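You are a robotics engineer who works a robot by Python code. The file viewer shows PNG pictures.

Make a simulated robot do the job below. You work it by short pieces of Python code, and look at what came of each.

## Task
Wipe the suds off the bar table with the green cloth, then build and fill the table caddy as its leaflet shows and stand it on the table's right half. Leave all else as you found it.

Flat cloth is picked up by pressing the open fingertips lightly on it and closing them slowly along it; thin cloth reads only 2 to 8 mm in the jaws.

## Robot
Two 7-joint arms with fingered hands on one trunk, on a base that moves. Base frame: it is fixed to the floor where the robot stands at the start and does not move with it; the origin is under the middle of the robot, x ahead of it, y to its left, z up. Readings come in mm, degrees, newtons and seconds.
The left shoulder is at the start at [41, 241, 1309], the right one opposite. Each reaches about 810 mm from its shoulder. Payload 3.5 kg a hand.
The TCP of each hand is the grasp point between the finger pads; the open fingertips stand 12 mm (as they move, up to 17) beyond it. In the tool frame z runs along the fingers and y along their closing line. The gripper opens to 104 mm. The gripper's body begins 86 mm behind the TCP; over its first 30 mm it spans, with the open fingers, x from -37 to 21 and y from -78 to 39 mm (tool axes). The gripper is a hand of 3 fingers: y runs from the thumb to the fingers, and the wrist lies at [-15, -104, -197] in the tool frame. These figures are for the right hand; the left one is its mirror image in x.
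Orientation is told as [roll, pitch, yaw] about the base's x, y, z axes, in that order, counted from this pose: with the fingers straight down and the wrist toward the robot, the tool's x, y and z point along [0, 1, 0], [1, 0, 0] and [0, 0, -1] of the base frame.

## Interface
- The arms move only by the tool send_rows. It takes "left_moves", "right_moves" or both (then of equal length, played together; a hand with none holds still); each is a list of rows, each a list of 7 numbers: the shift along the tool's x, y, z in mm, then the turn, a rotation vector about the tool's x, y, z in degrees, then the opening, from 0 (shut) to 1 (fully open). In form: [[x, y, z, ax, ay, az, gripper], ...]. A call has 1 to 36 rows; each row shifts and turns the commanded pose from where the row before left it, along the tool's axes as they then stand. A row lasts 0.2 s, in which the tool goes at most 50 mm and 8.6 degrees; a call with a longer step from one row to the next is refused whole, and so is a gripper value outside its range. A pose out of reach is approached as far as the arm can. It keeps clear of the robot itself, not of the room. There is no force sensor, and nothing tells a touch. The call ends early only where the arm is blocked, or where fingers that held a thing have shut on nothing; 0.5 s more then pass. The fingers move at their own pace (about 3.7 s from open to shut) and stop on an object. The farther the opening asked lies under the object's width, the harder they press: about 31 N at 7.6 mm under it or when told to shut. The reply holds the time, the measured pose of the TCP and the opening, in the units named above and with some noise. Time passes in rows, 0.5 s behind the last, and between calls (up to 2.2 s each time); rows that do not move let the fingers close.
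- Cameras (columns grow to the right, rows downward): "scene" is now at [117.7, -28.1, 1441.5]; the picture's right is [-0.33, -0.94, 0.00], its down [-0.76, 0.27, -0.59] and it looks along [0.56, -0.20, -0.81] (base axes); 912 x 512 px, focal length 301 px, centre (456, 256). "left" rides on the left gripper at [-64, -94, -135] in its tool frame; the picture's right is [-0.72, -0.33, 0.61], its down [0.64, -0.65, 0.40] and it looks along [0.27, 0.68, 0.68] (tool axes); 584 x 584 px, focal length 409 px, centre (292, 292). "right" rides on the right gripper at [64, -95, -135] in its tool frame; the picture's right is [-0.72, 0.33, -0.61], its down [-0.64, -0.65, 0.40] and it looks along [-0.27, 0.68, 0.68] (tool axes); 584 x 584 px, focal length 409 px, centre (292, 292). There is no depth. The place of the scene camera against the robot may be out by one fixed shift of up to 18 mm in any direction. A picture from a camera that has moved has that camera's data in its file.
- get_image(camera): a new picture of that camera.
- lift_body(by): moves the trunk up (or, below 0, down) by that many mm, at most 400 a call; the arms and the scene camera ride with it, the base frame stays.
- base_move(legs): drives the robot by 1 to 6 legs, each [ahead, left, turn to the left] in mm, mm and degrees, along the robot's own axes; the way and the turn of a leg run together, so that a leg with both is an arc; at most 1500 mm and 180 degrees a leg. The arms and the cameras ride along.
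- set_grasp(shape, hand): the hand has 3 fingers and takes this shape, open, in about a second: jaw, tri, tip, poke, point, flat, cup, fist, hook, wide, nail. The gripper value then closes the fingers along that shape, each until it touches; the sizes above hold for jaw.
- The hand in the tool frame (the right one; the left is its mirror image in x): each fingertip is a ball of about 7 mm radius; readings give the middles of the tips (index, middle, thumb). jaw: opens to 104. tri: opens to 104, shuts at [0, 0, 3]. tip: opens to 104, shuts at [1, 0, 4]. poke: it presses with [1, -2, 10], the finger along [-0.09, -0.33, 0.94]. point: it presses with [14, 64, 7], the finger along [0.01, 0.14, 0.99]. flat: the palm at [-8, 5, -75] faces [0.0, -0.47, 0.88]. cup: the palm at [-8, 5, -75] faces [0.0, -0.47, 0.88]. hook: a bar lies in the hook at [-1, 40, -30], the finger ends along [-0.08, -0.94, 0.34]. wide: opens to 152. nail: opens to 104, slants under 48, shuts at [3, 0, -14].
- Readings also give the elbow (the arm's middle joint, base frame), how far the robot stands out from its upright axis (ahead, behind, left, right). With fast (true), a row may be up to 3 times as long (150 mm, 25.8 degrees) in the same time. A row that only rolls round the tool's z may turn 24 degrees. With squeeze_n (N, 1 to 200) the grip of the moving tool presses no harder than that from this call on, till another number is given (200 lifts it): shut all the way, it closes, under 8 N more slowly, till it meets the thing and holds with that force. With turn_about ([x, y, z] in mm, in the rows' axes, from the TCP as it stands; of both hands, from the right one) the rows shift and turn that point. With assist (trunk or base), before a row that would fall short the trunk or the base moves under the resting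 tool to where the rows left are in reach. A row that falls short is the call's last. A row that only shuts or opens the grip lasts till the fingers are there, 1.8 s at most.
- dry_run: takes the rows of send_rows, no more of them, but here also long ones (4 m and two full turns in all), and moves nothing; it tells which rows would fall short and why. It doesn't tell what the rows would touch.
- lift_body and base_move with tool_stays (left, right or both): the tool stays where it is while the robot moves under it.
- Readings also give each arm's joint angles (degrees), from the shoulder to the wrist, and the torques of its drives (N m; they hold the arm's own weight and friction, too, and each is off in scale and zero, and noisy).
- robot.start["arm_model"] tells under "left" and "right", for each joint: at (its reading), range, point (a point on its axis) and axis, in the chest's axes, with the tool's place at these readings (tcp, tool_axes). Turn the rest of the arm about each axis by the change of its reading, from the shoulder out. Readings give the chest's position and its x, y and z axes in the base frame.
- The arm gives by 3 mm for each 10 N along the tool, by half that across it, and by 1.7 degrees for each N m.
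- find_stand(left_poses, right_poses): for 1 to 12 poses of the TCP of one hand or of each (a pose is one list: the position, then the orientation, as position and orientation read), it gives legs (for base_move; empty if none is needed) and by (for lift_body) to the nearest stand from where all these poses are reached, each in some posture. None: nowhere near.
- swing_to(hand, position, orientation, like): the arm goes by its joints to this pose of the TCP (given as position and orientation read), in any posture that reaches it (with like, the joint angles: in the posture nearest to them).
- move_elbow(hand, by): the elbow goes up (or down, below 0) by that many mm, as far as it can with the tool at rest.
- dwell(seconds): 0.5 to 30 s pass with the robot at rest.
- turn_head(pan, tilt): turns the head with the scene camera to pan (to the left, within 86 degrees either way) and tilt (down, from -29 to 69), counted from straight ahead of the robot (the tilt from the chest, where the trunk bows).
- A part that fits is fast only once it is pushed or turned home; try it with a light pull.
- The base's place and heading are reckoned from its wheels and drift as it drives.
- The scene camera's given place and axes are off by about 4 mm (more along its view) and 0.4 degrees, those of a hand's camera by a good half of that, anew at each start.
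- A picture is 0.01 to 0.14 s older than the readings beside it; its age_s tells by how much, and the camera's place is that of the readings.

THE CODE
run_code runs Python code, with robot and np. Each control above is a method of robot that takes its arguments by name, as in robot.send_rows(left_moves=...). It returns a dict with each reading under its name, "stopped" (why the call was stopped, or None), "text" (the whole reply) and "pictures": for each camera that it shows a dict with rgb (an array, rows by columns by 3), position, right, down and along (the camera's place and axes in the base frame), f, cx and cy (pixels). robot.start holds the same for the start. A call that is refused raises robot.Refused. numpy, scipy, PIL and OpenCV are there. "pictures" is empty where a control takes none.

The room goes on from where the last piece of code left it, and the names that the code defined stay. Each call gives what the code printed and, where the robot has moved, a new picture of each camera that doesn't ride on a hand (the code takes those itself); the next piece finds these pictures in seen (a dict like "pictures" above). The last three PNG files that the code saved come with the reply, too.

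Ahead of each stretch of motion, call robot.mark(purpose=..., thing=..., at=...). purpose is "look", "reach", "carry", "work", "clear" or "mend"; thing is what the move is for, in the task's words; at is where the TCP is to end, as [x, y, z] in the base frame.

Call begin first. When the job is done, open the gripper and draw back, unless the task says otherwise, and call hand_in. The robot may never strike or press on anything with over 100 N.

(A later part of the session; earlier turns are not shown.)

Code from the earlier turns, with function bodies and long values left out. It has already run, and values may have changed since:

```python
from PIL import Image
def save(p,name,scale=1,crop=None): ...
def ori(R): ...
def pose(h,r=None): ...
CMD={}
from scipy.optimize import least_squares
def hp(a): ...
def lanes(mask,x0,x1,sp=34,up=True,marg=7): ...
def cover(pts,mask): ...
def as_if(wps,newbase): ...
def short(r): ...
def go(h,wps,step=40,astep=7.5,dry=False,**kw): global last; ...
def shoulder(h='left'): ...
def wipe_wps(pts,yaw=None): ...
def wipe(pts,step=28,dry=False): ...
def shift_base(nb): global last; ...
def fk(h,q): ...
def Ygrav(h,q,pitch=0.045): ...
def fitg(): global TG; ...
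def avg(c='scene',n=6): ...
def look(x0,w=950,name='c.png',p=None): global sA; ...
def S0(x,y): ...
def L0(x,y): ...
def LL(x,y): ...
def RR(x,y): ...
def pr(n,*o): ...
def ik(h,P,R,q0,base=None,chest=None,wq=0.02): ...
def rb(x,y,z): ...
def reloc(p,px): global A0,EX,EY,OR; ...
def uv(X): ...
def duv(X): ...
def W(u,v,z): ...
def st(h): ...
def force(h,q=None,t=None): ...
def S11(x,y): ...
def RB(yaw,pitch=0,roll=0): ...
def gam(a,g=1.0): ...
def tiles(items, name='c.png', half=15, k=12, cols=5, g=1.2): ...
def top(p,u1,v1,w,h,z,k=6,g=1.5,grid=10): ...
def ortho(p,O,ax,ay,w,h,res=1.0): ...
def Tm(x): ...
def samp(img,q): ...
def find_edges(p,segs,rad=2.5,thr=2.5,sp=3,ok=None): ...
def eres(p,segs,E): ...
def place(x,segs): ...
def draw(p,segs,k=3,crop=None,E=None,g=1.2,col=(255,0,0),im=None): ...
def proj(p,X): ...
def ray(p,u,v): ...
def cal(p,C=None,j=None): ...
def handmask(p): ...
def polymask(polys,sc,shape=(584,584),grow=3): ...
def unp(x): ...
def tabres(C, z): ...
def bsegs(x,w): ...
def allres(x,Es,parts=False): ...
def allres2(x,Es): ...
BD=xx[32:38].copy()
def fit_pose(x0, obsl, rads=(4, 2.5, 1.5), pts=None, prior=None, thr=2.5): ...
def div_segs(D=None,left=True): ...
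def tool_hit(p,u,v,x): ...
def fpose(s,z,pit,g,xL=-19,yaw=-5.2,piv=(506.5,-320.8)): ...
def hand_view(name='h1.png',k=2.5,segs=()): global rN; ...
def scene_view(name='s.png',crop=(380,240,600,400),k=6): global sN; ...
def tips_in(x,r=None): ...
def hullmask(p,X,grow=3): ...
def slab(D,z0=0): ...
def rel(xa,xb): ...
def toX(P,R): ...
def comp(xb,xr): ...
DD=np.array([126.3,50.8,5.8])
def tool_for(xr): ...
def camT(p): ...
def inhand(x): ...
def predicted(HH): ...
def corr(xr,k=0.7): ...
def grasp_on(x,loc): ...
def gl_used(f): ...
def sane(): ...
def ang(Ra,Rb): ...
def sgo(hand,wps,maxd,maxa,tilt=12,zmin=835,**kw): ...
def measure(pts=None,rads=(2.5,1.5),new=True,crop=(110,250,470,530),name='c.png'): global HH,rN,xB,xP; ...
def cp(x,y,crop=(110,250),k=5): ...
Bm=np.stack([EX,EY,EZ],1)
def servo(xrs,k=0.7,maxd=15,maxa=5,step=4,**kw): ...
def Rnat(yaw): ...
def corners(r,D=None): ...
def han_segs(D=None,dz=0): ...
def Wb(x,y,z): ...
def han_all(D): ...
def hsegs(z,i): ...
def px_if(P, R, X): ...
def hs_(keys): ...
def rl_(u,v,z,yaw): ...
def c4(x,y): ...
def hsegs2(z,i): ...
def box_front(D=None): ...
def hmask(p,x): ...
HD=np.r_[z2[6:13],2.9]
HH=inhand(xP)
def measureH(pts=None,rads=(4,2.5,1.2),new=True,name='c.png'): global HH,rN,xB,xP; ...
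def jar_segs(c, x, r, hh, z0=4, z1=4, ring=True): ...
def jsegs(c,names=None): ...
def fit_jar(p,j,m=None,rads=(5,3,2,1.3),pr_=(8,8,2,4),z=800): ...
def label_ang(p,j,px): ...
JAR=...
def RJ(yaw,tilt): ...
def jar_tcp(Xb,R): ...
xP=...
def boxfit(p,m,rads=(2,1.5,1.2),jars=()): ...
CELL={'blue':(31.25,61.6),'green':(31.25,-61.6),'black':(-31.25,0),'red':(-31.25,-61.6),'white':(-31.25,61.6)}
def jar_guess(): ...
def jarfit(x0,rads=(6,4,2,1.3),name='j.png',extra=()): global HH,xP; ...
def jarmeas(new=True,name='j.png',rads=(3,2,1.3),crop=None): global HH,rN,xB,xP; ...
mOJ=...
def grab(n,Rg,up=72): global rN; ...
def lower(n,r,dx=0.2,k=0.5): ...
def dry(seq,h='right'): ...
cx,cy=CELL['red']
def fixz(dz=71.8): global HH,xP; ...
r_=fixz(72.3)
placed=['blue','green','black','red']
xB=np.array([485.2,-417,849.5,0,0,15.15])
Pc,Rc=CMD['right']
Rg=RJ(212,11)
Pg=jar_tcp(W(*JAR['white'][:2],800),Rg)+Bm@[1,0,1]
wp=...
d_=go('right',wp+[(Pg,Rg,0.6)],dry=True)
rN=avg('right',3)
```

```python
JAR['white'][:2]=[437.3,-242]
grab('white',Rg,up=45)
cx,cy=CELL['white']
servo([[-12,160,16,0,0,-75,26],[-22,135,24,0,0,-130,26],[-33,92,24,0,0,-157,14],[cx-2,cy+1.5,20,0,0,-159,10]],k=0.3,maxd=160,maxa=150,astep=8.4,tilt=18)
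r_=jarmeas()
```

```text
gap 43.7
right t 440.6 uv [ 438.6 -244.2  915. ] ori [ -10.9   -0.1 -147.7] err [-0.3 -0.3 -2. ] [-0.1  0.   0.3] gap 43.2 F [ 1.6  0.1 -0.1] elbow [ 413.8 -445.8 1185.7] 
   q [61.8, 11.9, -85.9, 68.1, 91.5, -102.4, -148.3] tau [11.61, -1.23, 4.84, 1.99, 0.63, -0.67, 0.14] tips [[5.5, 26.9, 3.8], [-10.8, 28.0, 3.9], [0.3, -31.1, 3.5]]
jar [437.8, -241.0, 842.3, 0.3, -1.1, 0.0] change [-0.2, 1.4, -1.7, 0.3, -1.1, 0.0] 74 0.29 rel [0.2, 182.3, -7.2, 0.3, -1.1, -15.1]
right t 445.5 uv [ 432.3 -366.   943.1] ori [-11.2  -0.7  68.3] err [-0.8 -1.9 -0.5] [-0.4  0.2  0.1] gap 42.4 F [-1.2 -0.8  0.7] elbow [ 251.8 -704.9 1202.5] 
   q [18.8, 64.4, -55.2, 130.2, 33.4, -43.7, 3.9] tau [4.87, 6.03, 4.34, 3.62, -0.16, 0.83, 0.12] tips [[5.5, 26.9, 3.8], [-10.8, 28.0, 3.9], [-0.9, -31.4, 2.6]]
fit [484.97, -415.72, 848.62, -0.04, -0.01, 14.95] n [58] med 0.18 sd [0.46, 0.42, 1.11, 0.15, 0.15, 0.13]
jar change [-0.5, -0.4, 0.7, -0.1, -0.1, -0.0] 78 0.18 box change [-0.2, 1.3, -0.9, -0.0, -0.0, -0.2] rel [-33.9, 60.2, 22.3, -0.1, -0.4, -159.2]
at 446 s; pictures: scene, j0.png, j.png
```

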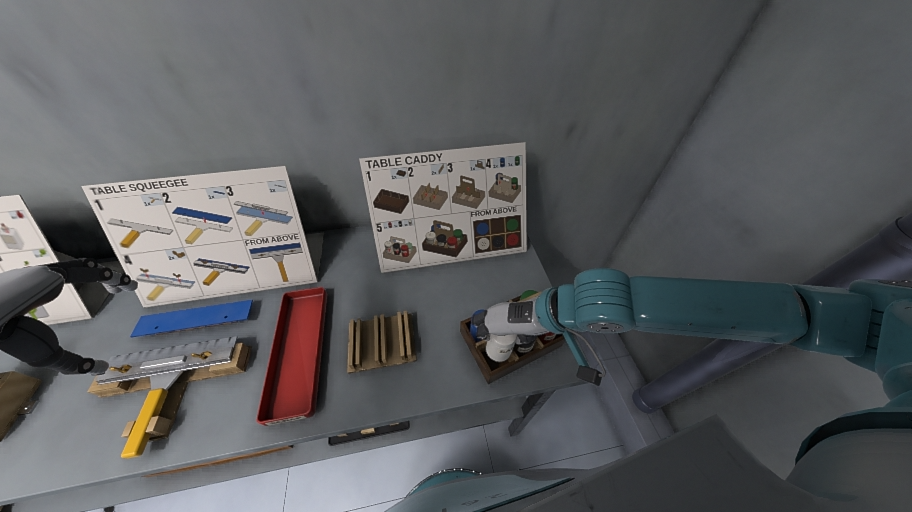

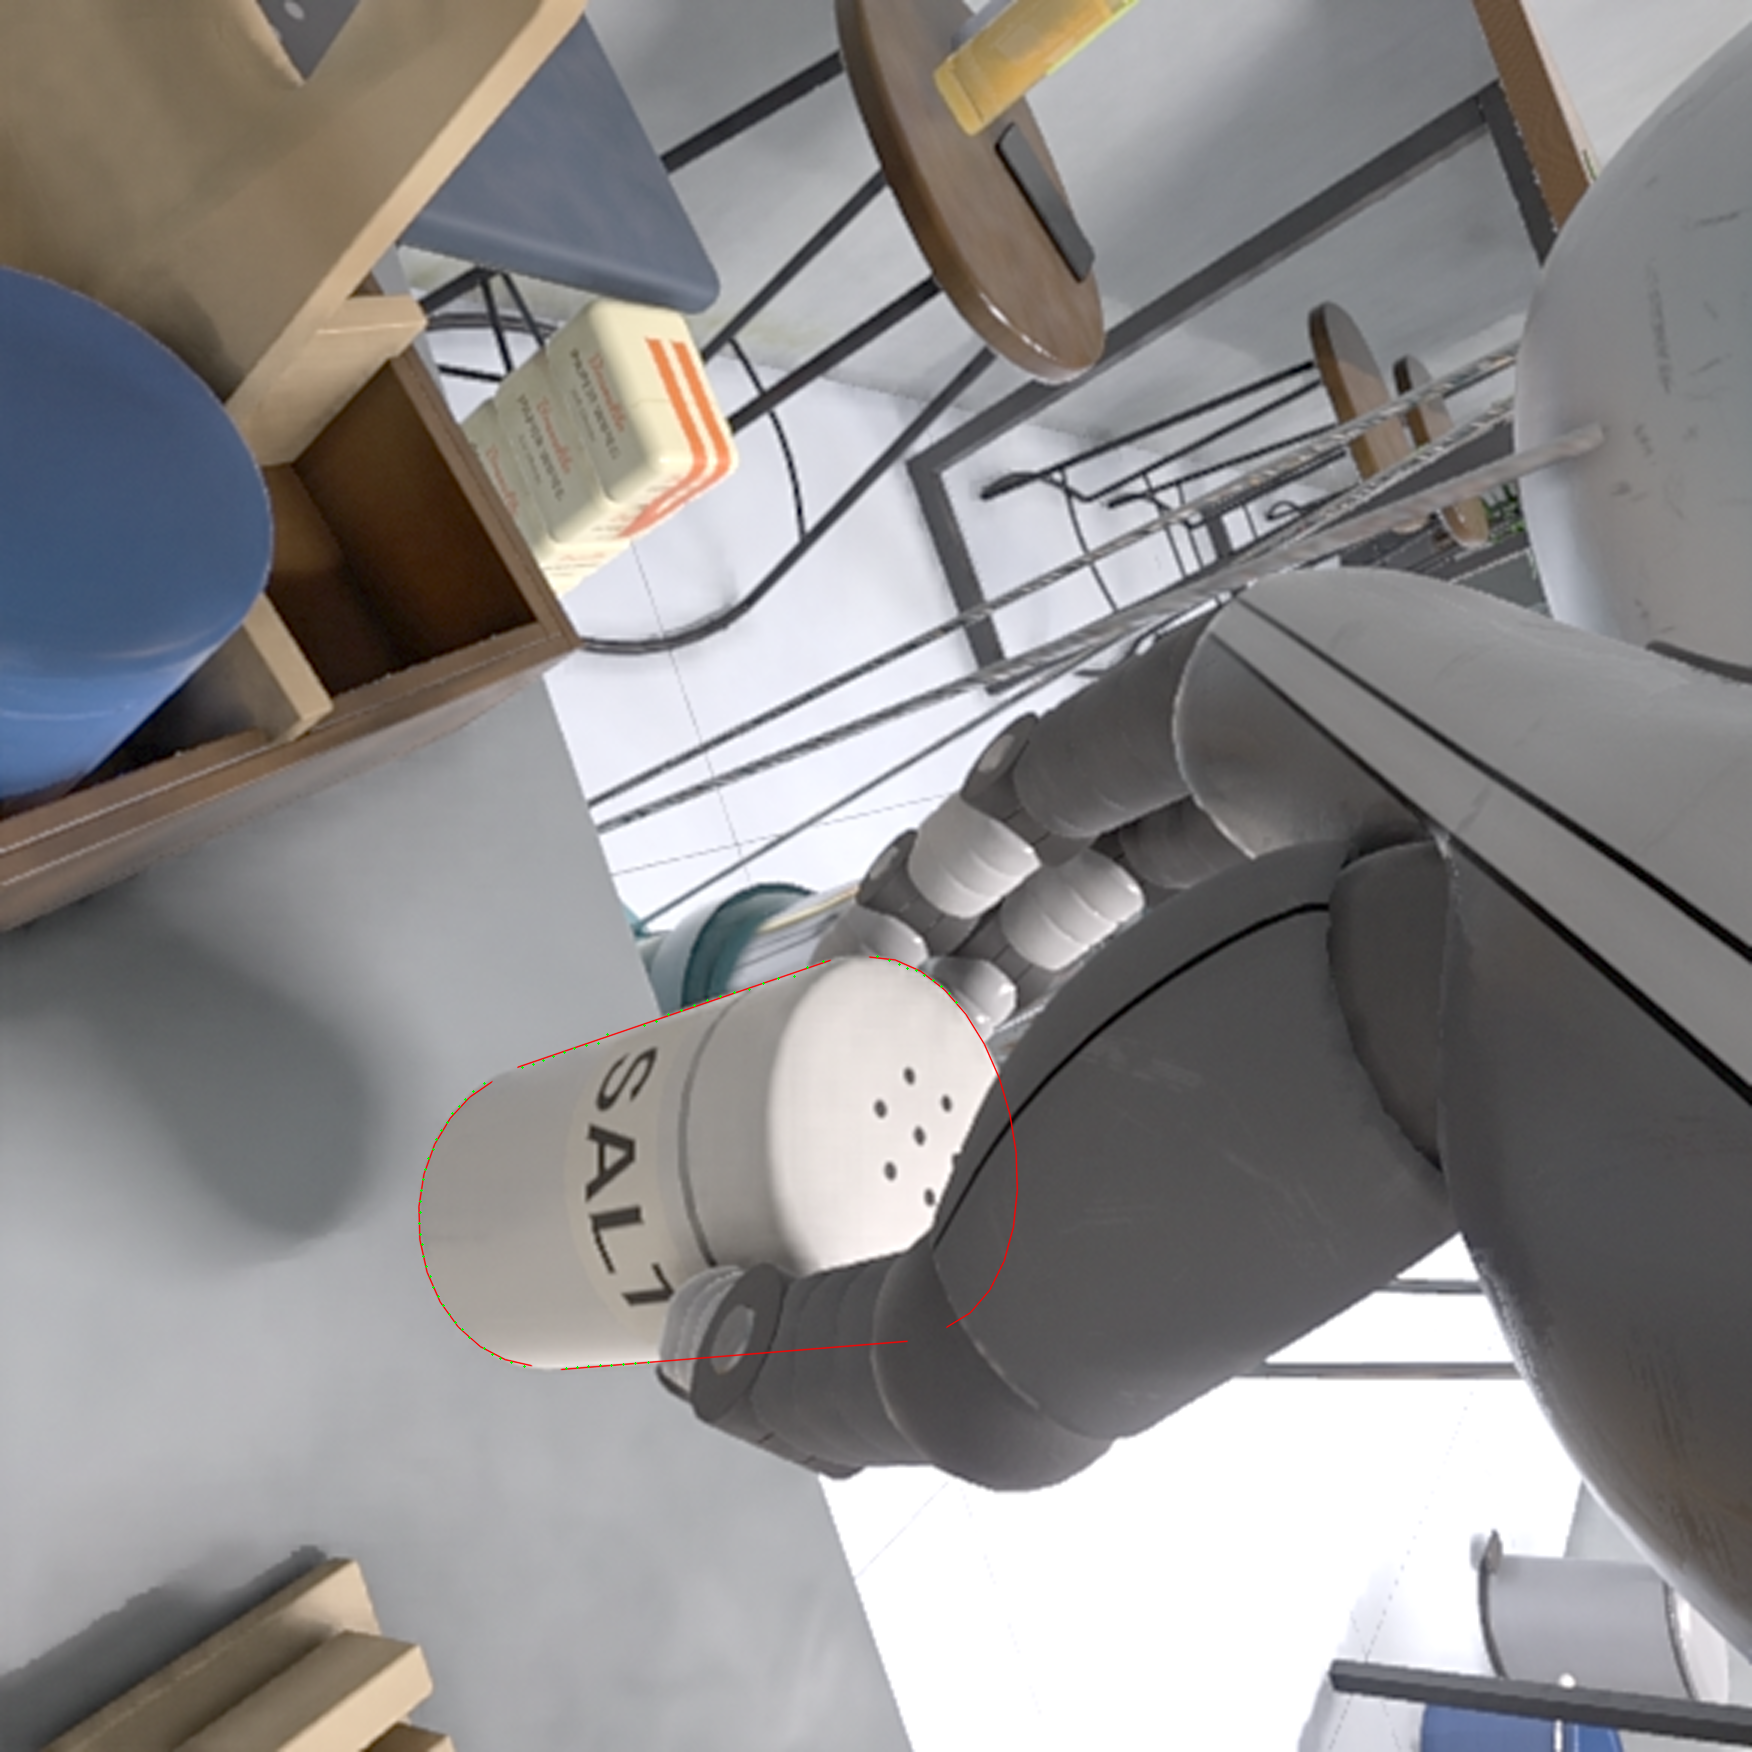

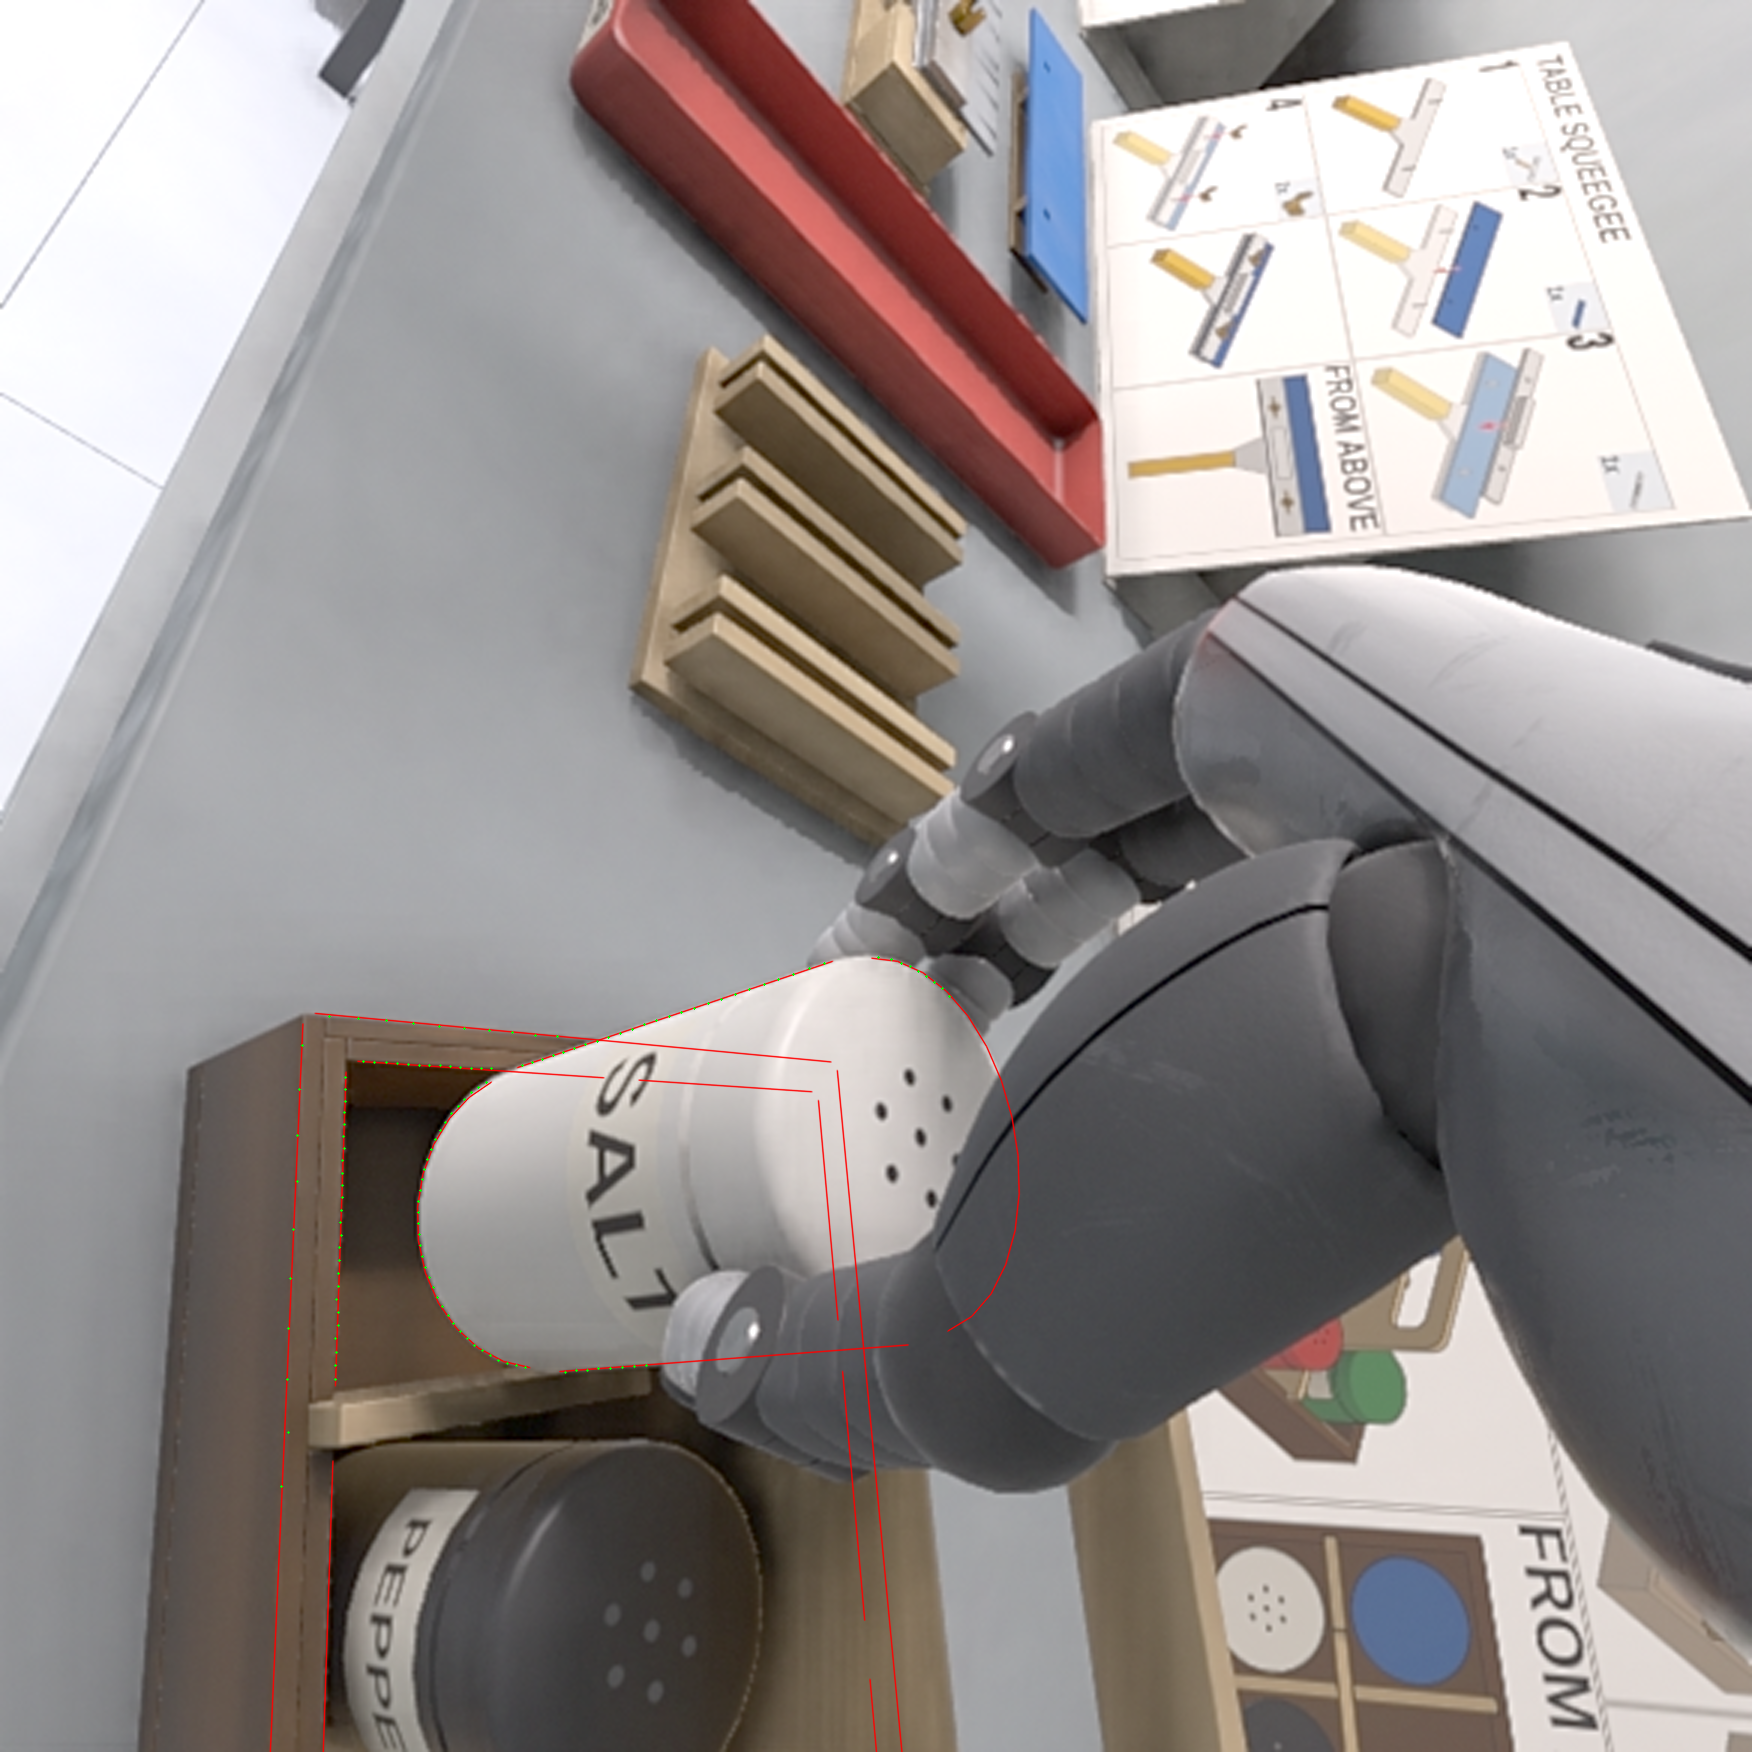

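```python
import inspect
print(r_)
print(CELL, JAR, placed)
print(st('right'))
```

```text
[ -33.9   60.2   22.3   -0.1   -0.4 -159.2]
{'blue': (31.25, 61.6), 'green': (31.25, -61.6), 'black': (-31.25, 0), 'red': (-31.25, -61.6), 'white': (-31.25, 61.6)} {'white': [437.3, -242, 25.5, 82.3], 'blue': [553.2, -253.2, 25.5, 82.3], 'red': [618.3, -341, 25.5, 82.3], 'black': [618.5, -430.3, 25.5, 82.3], 'green': [np.float64(620.4581652051068), np.float64(-521.5334600681754), 25.5, 82.3]} ['blue', 'green', 'black', 'red']
right t 445.5 uv [ 432.3 -366.   943.1] ori [-11.2  -0.7  68.3] err [-0.8 -1.9 -0.5] [-0.4  0.2  0.1] gap 42.4 F [-1.2 -0.8  0.7] elbow [ 251.8 -704.9 1202.5] 
   q [18.8, 64.4, -55.2, 130.2, 33.4, -43.7, 3.9] tau [4.87, 6.03, 4.34, 3.62, -0.16, 0.83, 0.12] tips [[5.5, 26.9, 3.8], [-10.8, 28.0, 3.9], [-0.9, -31.4, 2.6]]
None
at 446 s; pictures: none, as the robot has not moved
```

```python
P,R=pose('right')
robot.mark(purpose="carry",thing="white shaker",at=[float(P[0]),float(P[1]),880.0])
lower('white',r_)
hand_view('h.png',2)
```

```text
df 0.47290555175061655
right t 448.9 uv [ 435.  -364.9  879.3] ori [-11.4  -1.   68.3] err [ 0.  -1.7  0.2] [-0.1  0.   0. ] gap 42.4 F [-1.4 -1.6  3.5] elbow [ 245.9 -687.3 1171.3] 
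   q [14.9, 58.2, -57.8, 118.8, 27.6, -36.3, 1.2] tau [4.45, 5.6, 3.44, 2.98, 0.04, 0.75, 0.07] tips [[5.5, 26.9, 3.8], [-10.8, 28.0, 3.9], [-0.9, -31.1, 3.0]]
at 449 s; pictures: scene, h.png
```

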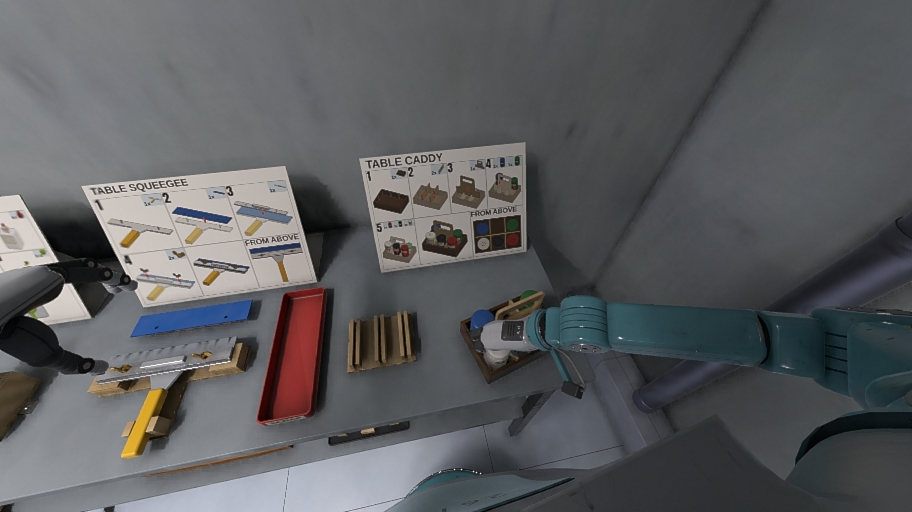

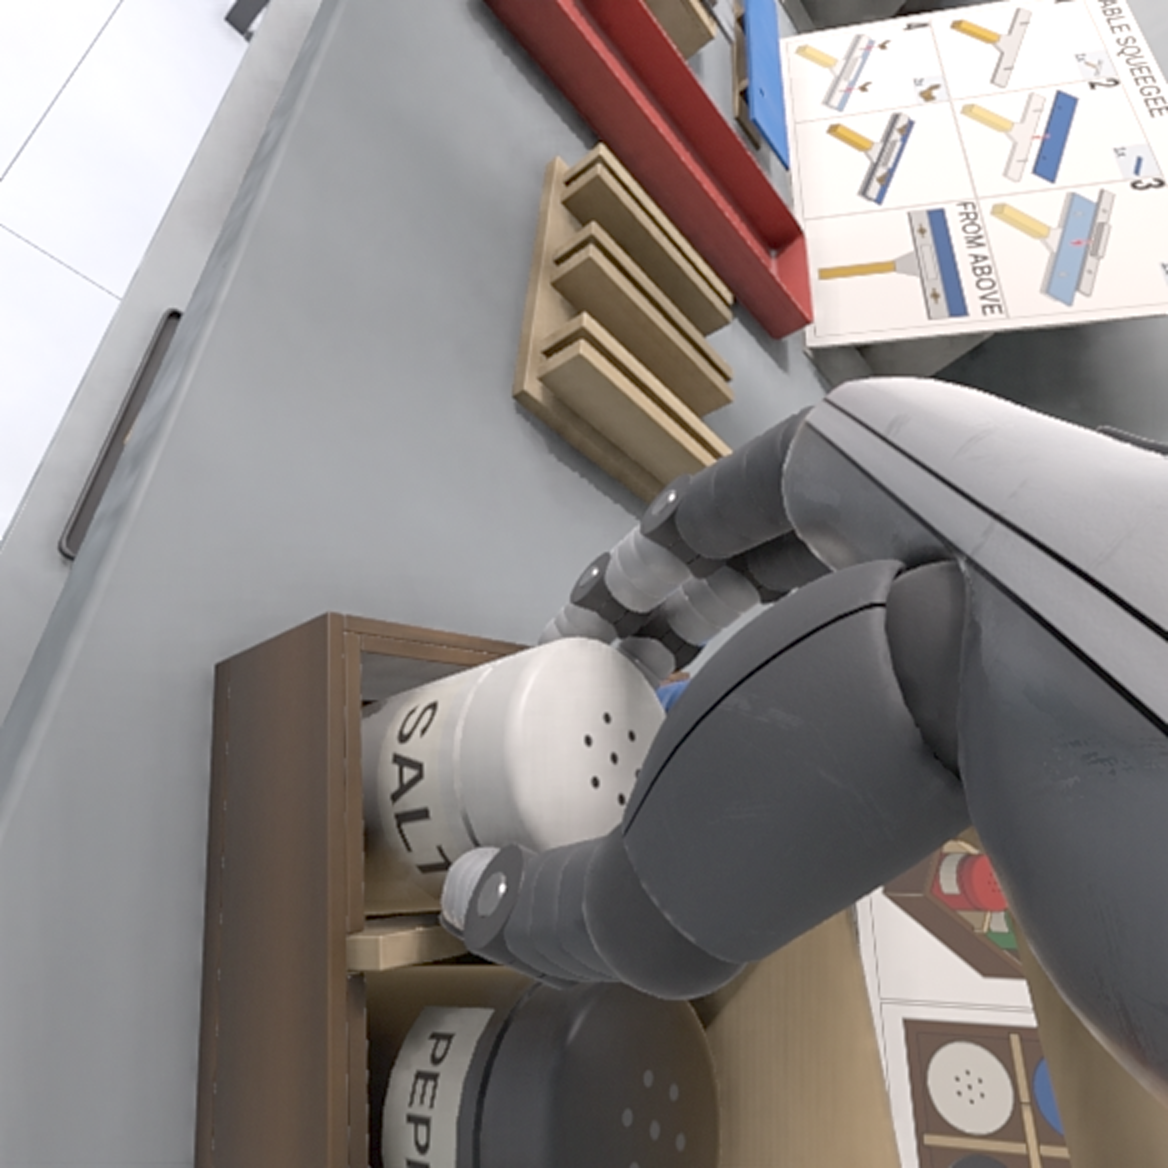

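```python
print(xB)
P0_,R0_=CMD['right']
Rh=Rnat(xB[5]-90) if len(xB)==6 else None
print(ori(Rh))
Ph=Wb(0,2,992)
print(Ph, uv(Ph))
```

```text
[ 485.  -415.7  848.6   -0.    -0.    14.9]
[-0.8 -6.  26.4]
[ 605.  -353.3  992. ] [ 484.5 -413.8  992. ]
at 449 s; pictures: none, as the robot has not moved
```

```python
P0_,R0_=CMD['right']
up1=P0_+[0,0,34]; up2=np.r_[P0_[:2],986.]
Ph=Wb(0,2,992)
d=dry([(up1,R0_),(up2,R0_),(Ph,Rh),(Wb(0,2,947),Rh)]);print(d)
assert 'short' not in d.lower() or 'no row' in d.lower()
robot.mark(purpose="clear",thing="white shaker",at=[float(x) for x in up2])
ok=sgo('right',[(P0_,R0_,0.55)],5,2,tilt=18);st('right')
assert ok
ok=sgo('right',[(up1,R0_,0.55,17),(up2,R0_,0.55,37)],115,2,tilt=18);st('right')
assert ok
robot.mark(purpose="reach",thing="table caddy",at=[float(x) for x in Wb(0,2,947)])
ok=sgo('right',[(Ph,Rh,0.3,30)],80,62,tilt=18,zmin=980);st('right')
hand_view('h.png',2)
scene_view('s.png',(430,260,600,400),7)
```

```text
every row is in reach n=4
right t 450.0 uv [ 434.8 -365.1  879.4] ori [-11.4  -1.   68.3] err [-0.2 -1.9  0.3] [-0.1  0.   0. ] gap 56.1 F [-0.9 -0.4  2. ] elbow [ 245.9 -687.3 1171.3] 
   q [14.9, 58.2, -57.8, 118.8, 27.6, -36.3, 1.2] tau [4.63, 6.0, 3.56, 3.22, -0.02, 0.65, 0.08] tips [[6.2, 34.7, 3.5], [-11.9, 34.7, 3.8], [-0.1, -37.3, 3.0]]
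right t 451.3 uv [ 432.3 -365.8  985. ] ori [-11.5  -1.   68.3] err [-2.7 -2.6 -1. ] [-0.1 -0.1  0. ] gap 56.3 F [-0.4  0.4  0.6] elbow [ 257.3 -711.4 1218.8] 
   q [21.6, 67.3, -52.3, 136.6, 37.7, -48.7, 5.4] tau [4.71, 6.65, 4.13, 3.05, -0.11, 0.58, 0.14] tips [[6.2, 34.7, 3.5], [-11.9, 34.7, 3.8], [-0.1, -37.3, 3.0]]
right t 453.3 uv [ 484.8 -415.9  992.2] ori [-0.7 -6.1 11.5] err [ 0.4 -2.1  0.2] [ 0.1 -0.1  0.2] gap 31.4 F [-0.8  0.1  1.9] elbow [ 233.  -700.8 1181.5] 
   q [7.7, 60.7, -36.4, 136.9, 11.8, -69.9, 60.4] tau [5.0, 5.87, 3.66, 3.03, -0.5, 0.3, 0.06] tips [[6.3, 20.9, 4.2], [-11.6, 23.1, 3.1], [0.0, -19.5, 2.1]]
at 453 s; pictures: scene, h.png, s.png
```

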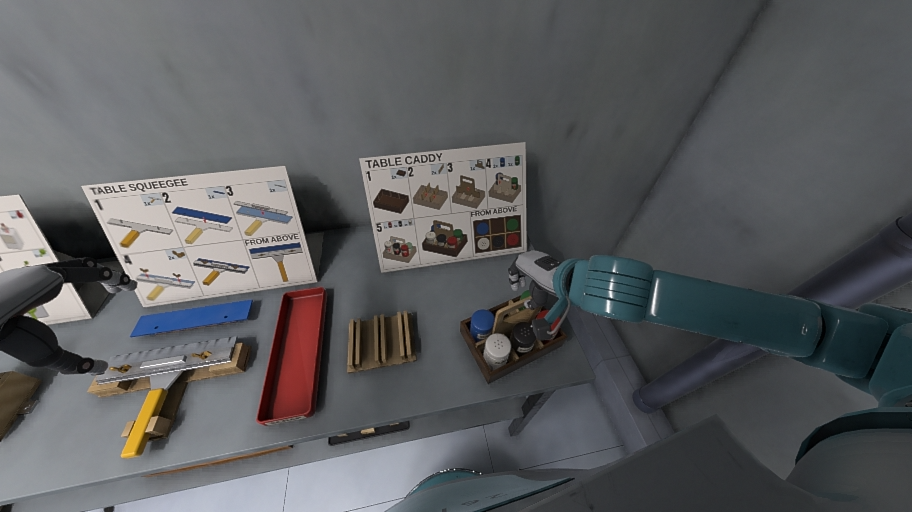

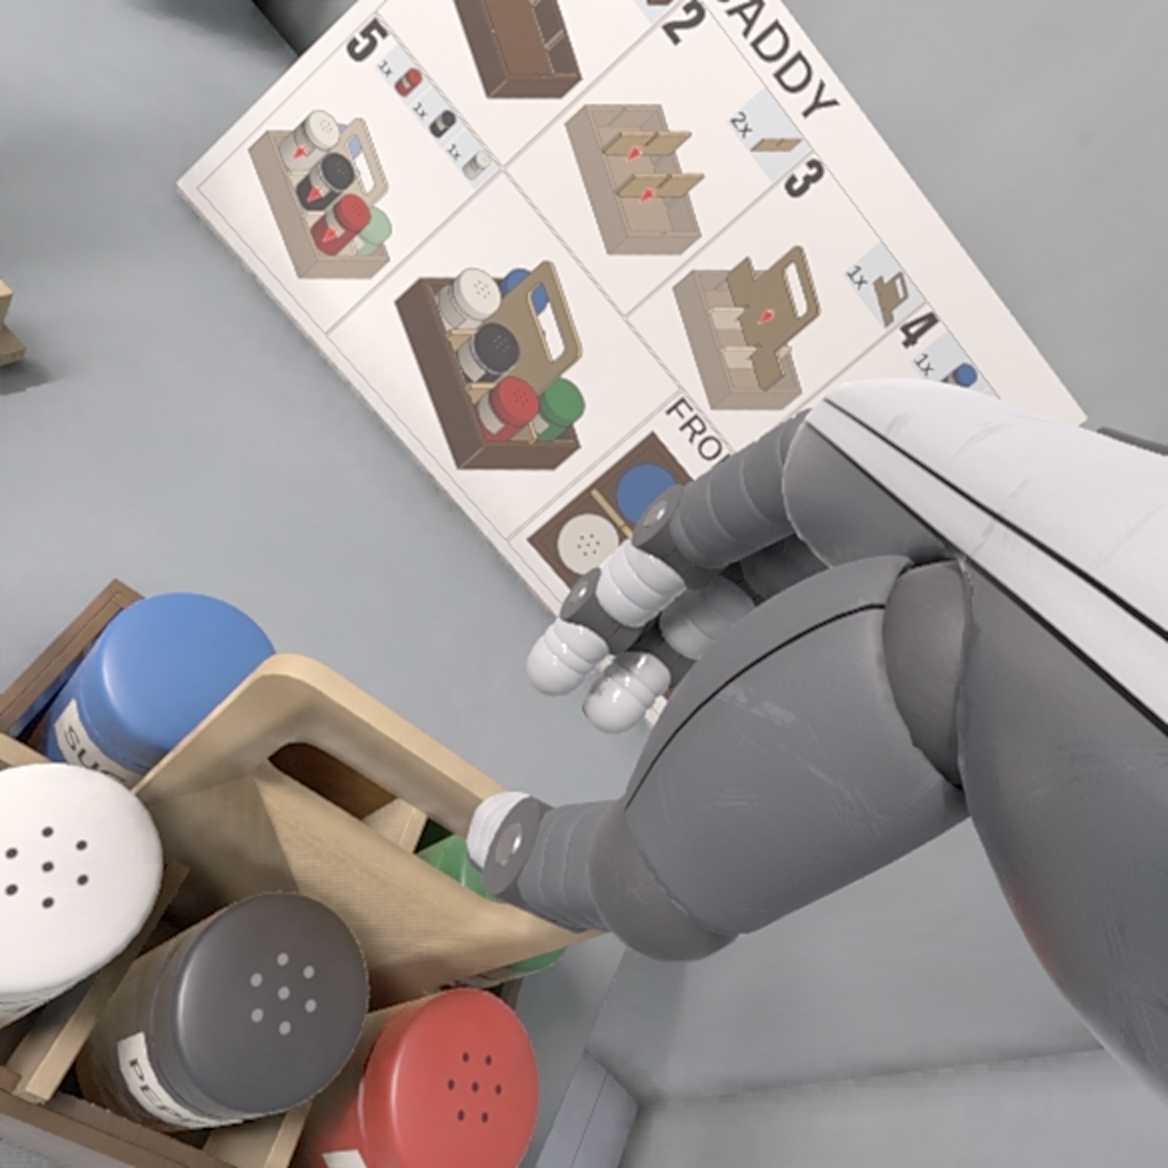

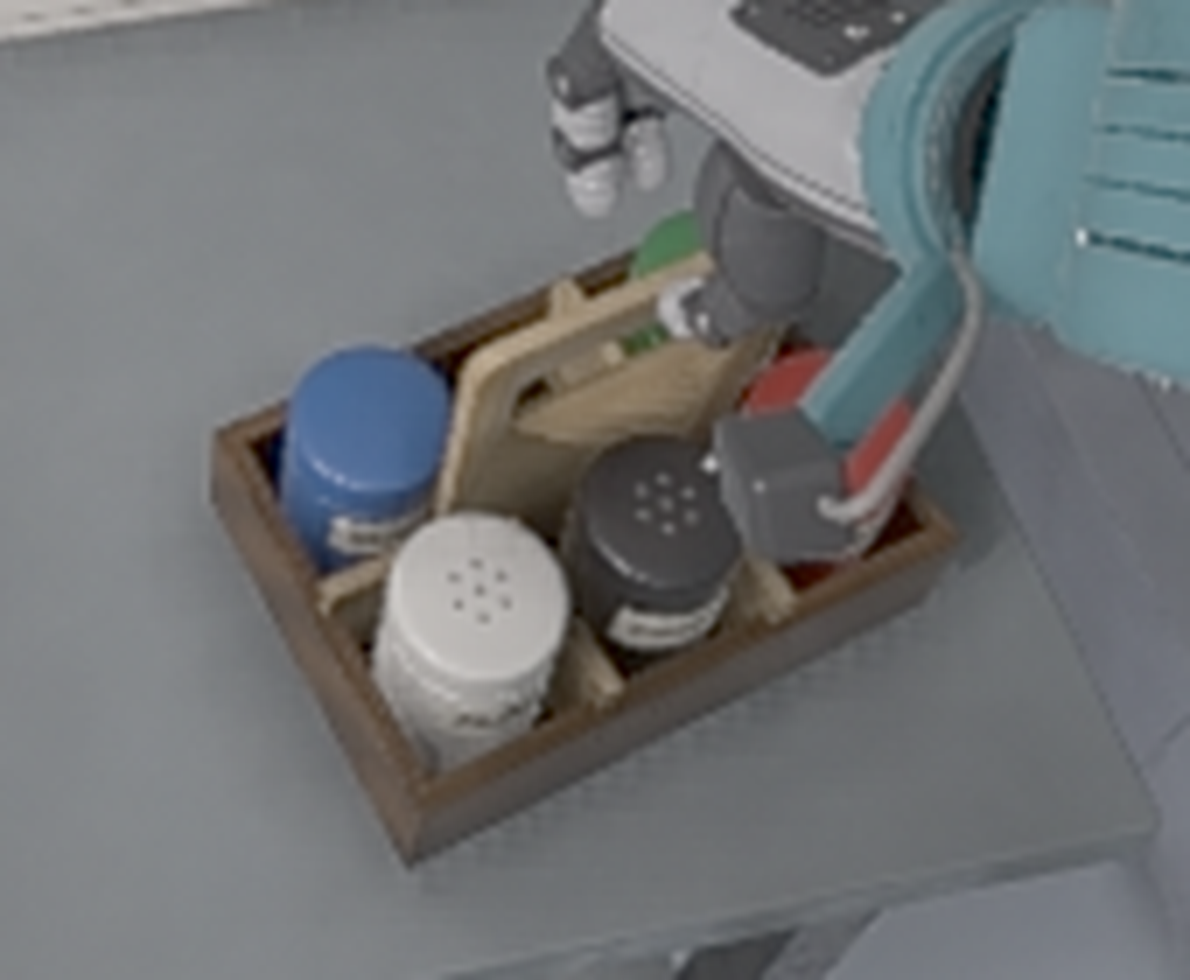

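```python
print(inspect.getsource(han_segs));print(HD,BD,DD);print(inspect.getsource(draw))
xh=comp(xB,[0,0,-41.5,0,0,-90])
try:
    segs=list(place(xh,han_segs()))+list(place(xB,box_front()))
    Image.fromarray(draw(cal(rN),segs,4,(0,260,340,584))).save('h2.png')
except Exception as e: print(e)
save({'rgb':rN['rgb']},'lf.png',7,(180,110,420,250))
```

```text
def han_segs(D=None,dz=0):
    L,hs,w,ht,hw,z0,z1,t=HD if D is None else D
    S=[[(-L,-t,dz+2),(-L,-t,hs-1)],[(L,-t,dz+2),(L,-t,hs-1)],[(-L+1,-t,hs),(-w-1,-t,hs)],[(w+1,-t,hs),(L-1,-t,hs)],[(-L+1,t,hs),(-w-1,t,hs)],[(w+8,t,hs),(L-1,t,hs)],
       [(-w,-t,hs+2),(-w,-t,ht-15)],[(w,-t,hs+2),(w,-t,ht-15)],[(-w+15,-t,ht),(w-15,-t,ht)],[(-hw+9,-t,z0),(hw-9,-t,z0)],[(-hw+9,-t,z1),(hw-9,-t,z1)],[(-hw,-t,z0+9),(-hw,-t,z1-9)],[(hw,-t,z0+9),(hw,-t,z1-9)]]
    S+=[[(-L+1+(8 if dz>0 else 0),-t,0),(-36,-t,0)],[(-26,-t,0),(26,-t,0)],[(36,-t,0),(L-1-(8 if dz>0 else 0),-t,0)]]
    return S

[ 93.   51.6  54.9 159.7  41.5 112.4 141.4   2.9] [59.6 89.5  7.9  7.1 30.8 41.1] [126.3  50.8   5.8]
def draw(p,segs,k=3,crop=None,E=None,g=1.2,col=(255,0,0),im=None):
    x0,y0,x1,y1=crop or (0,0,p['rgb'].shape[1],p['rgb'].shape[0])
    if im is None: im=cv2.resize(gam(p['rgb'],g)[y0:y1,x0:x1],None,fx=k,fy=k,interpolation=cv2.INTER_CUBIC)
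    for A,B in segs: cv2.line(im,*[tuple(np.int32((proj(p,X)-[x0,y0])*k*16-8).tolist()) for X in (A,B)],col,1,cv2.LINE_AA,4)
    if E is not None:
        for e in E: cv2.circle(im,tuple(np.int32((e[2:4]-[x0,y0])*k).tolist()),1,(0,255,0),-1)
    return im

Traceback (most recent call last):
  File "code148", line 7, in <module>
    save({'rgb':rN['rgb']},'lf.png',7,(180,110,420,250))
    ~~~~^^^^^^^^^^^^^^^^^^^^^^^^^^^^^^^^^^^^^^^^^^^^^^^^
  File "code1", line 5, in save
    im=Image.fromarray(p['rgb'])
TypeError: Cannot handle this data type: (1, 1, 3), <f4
at 453 s; pictures: h2.png
```

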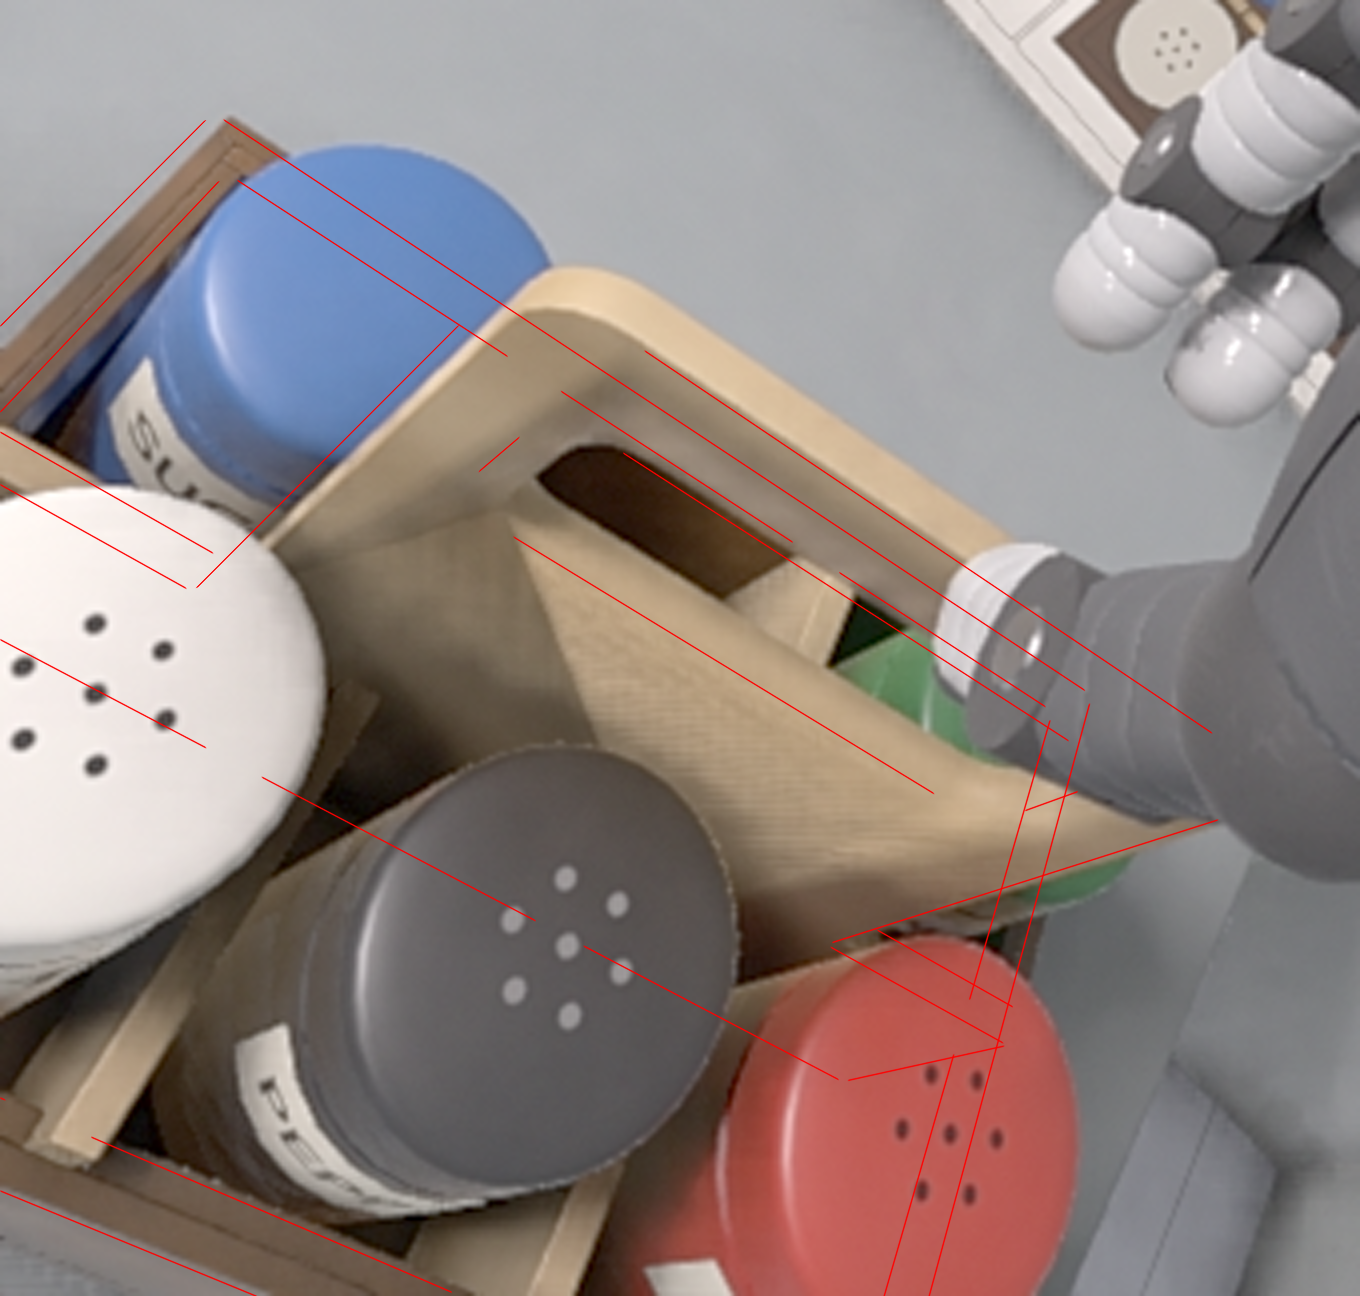

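```python
c=cal(rN)
L_,hs_,w_,ht_,hw_,z0_,z1_,t_=HD
# hand-picked points (4x crop picture) on model edges
def px(a,b): return np.array([a/4,b/4+260])
obs=[([(-w_,t_,ht_),(w_,t_,ht_)],[px(700,328),px(850,432),px(990,531)]),
     ([(-w_,-t_,ht_),(w_,-t_,ht_)],[px(660,352),px(800,455),px(930,555)]),
     ([(-w_,t_,hs_),(-w_,t_,ht_)],[px(300,503),px(400,412),px(490,330)]),
     ([(w_,-t_,hs_),(w_,-t_,ht_)],[px(900,925),px(1050,878),px(1180,836)]),
     ([(-w_,-t_,z1_),(w_,-t_,z1_)],[px(680,477),px(780,545),px(890,615)]),
     ([(-w_,t_,z0_),(w_,t_,z0_)],[px(600,525),px(700,585),px(880,697)])]
def res(d):
    x=comp(xB,[d[0],d[1],-41.5+d[2],0,0,-90+d[3]]);r=[]
    for S,pts in obs:
        A,B=place(x,[S])[0];a,b=proj(c,A),proj(c,B);n=np.array([-(b-a)[1],(b-a)[0]]);n/=np.linalg.norm(n)
        r+=[(p-a)@n for p in pts]
    return np.array(r)
s=least_squares(res,[0,0,0,0]);print(s.x.round(1),s.fun.round(1))
save({'rgb':gam(rN['rgb'])},'lf.png',7,(180,110,420,250))
```

```text
[ 3.7 -4.  -5.4 -1.1] [ 0.7  0.1 -0.  -0.1  0.9  2.8 -1.4 -0.3  0.7  0.4  0.6  0.4 -0.6 -0.5
 -1.3 -0.  -1.1 -2.2]
at 453 s; pictures: lf.png
```

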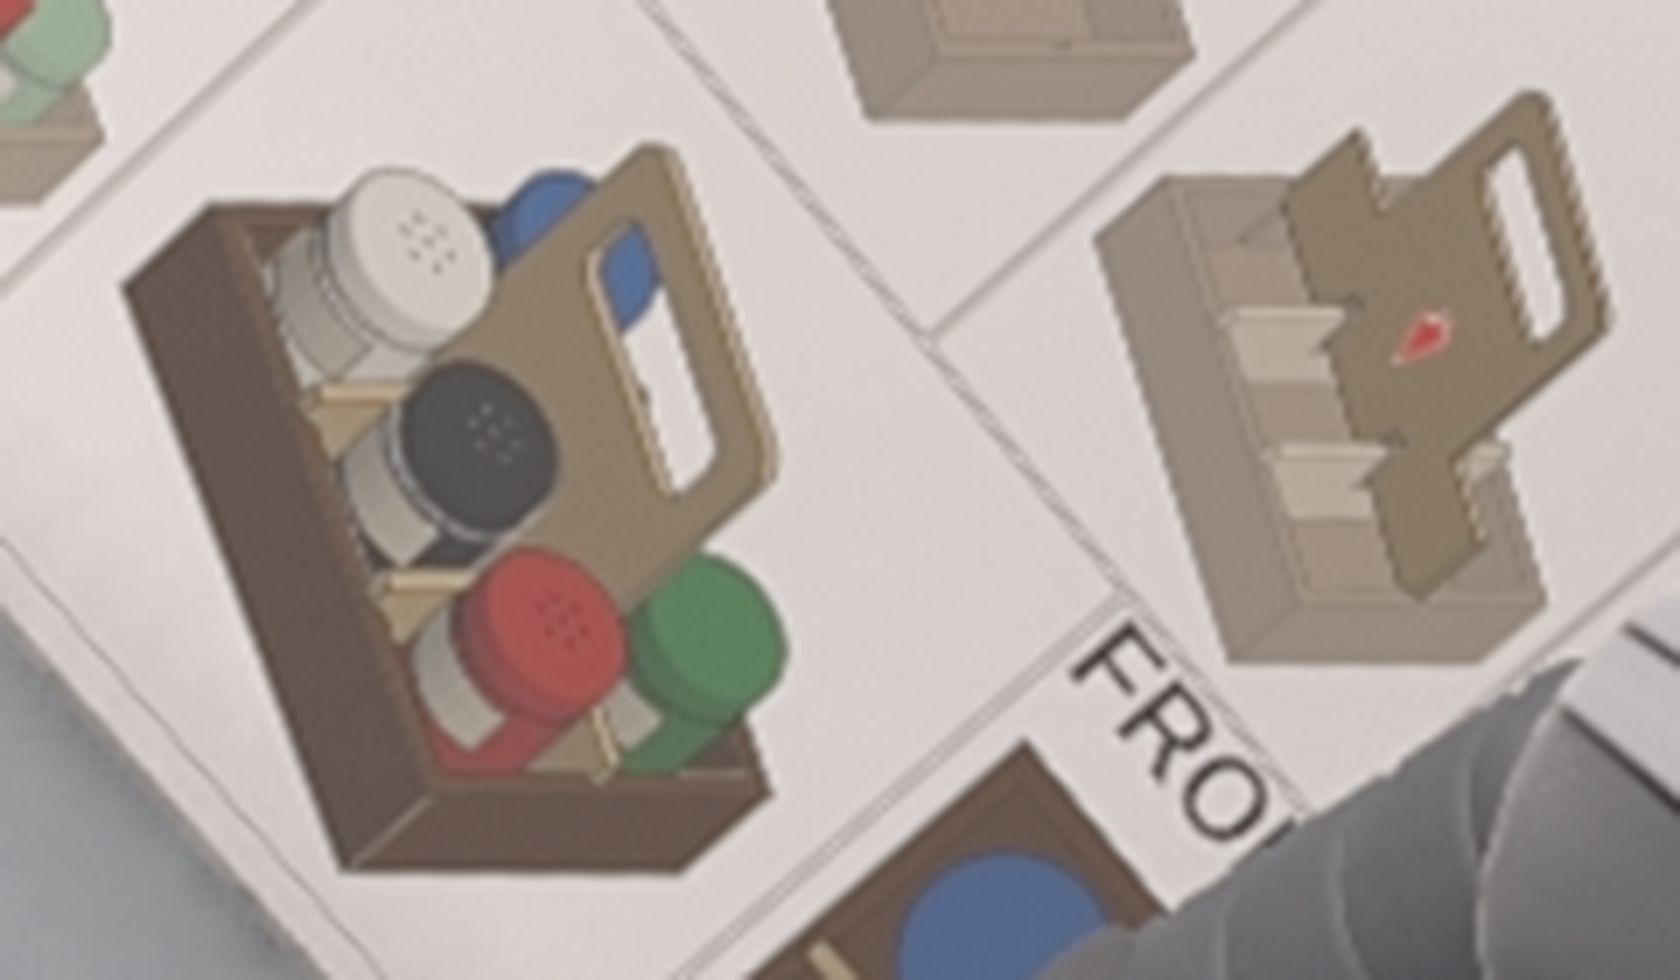

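```python
Pg=Wb(1.5,1,945)
robot.mark(purpose="reach",thing="table caddy",at=[float(x) for x in Pg])
ok=sgo('right',[(Pg,Rh,0.25,16)],52,2,tilt=12,zmin=940);st('right')
rN=avg('right',3)
segs=list(place(xh,han_segs()))
Image.fromarray(draw(cal(rN),segs,4,(60,200,420,560))).save('h2.png')
scene_view('s.png',(430,260,600,400),7)
```

```text
right t 454.5 uv [ 484.3 -414.9  944.3] ori [-0.9 -5.9 11.5] err [-1.9 -0.5 -0.7] [-0.1  0.1  0.1] gap 25.3 F [-0.7 -0.2  1.8] elbow [ 222.9 -690.7 1160.5] 
   q [4.2, 56.6, -39.1, 129.7, 4.8, -63.6, 60.5] tau [3.84, 6.37, 4.04, 3.46, -0.42, 0.46, 0.14] tips [[5.5, 18.7, 3.6], [-10.2, 19.8, 3.7], [0.1, -19.1, 2.7]]
at 454 s; pictures: scene, h2.png, s.png
```

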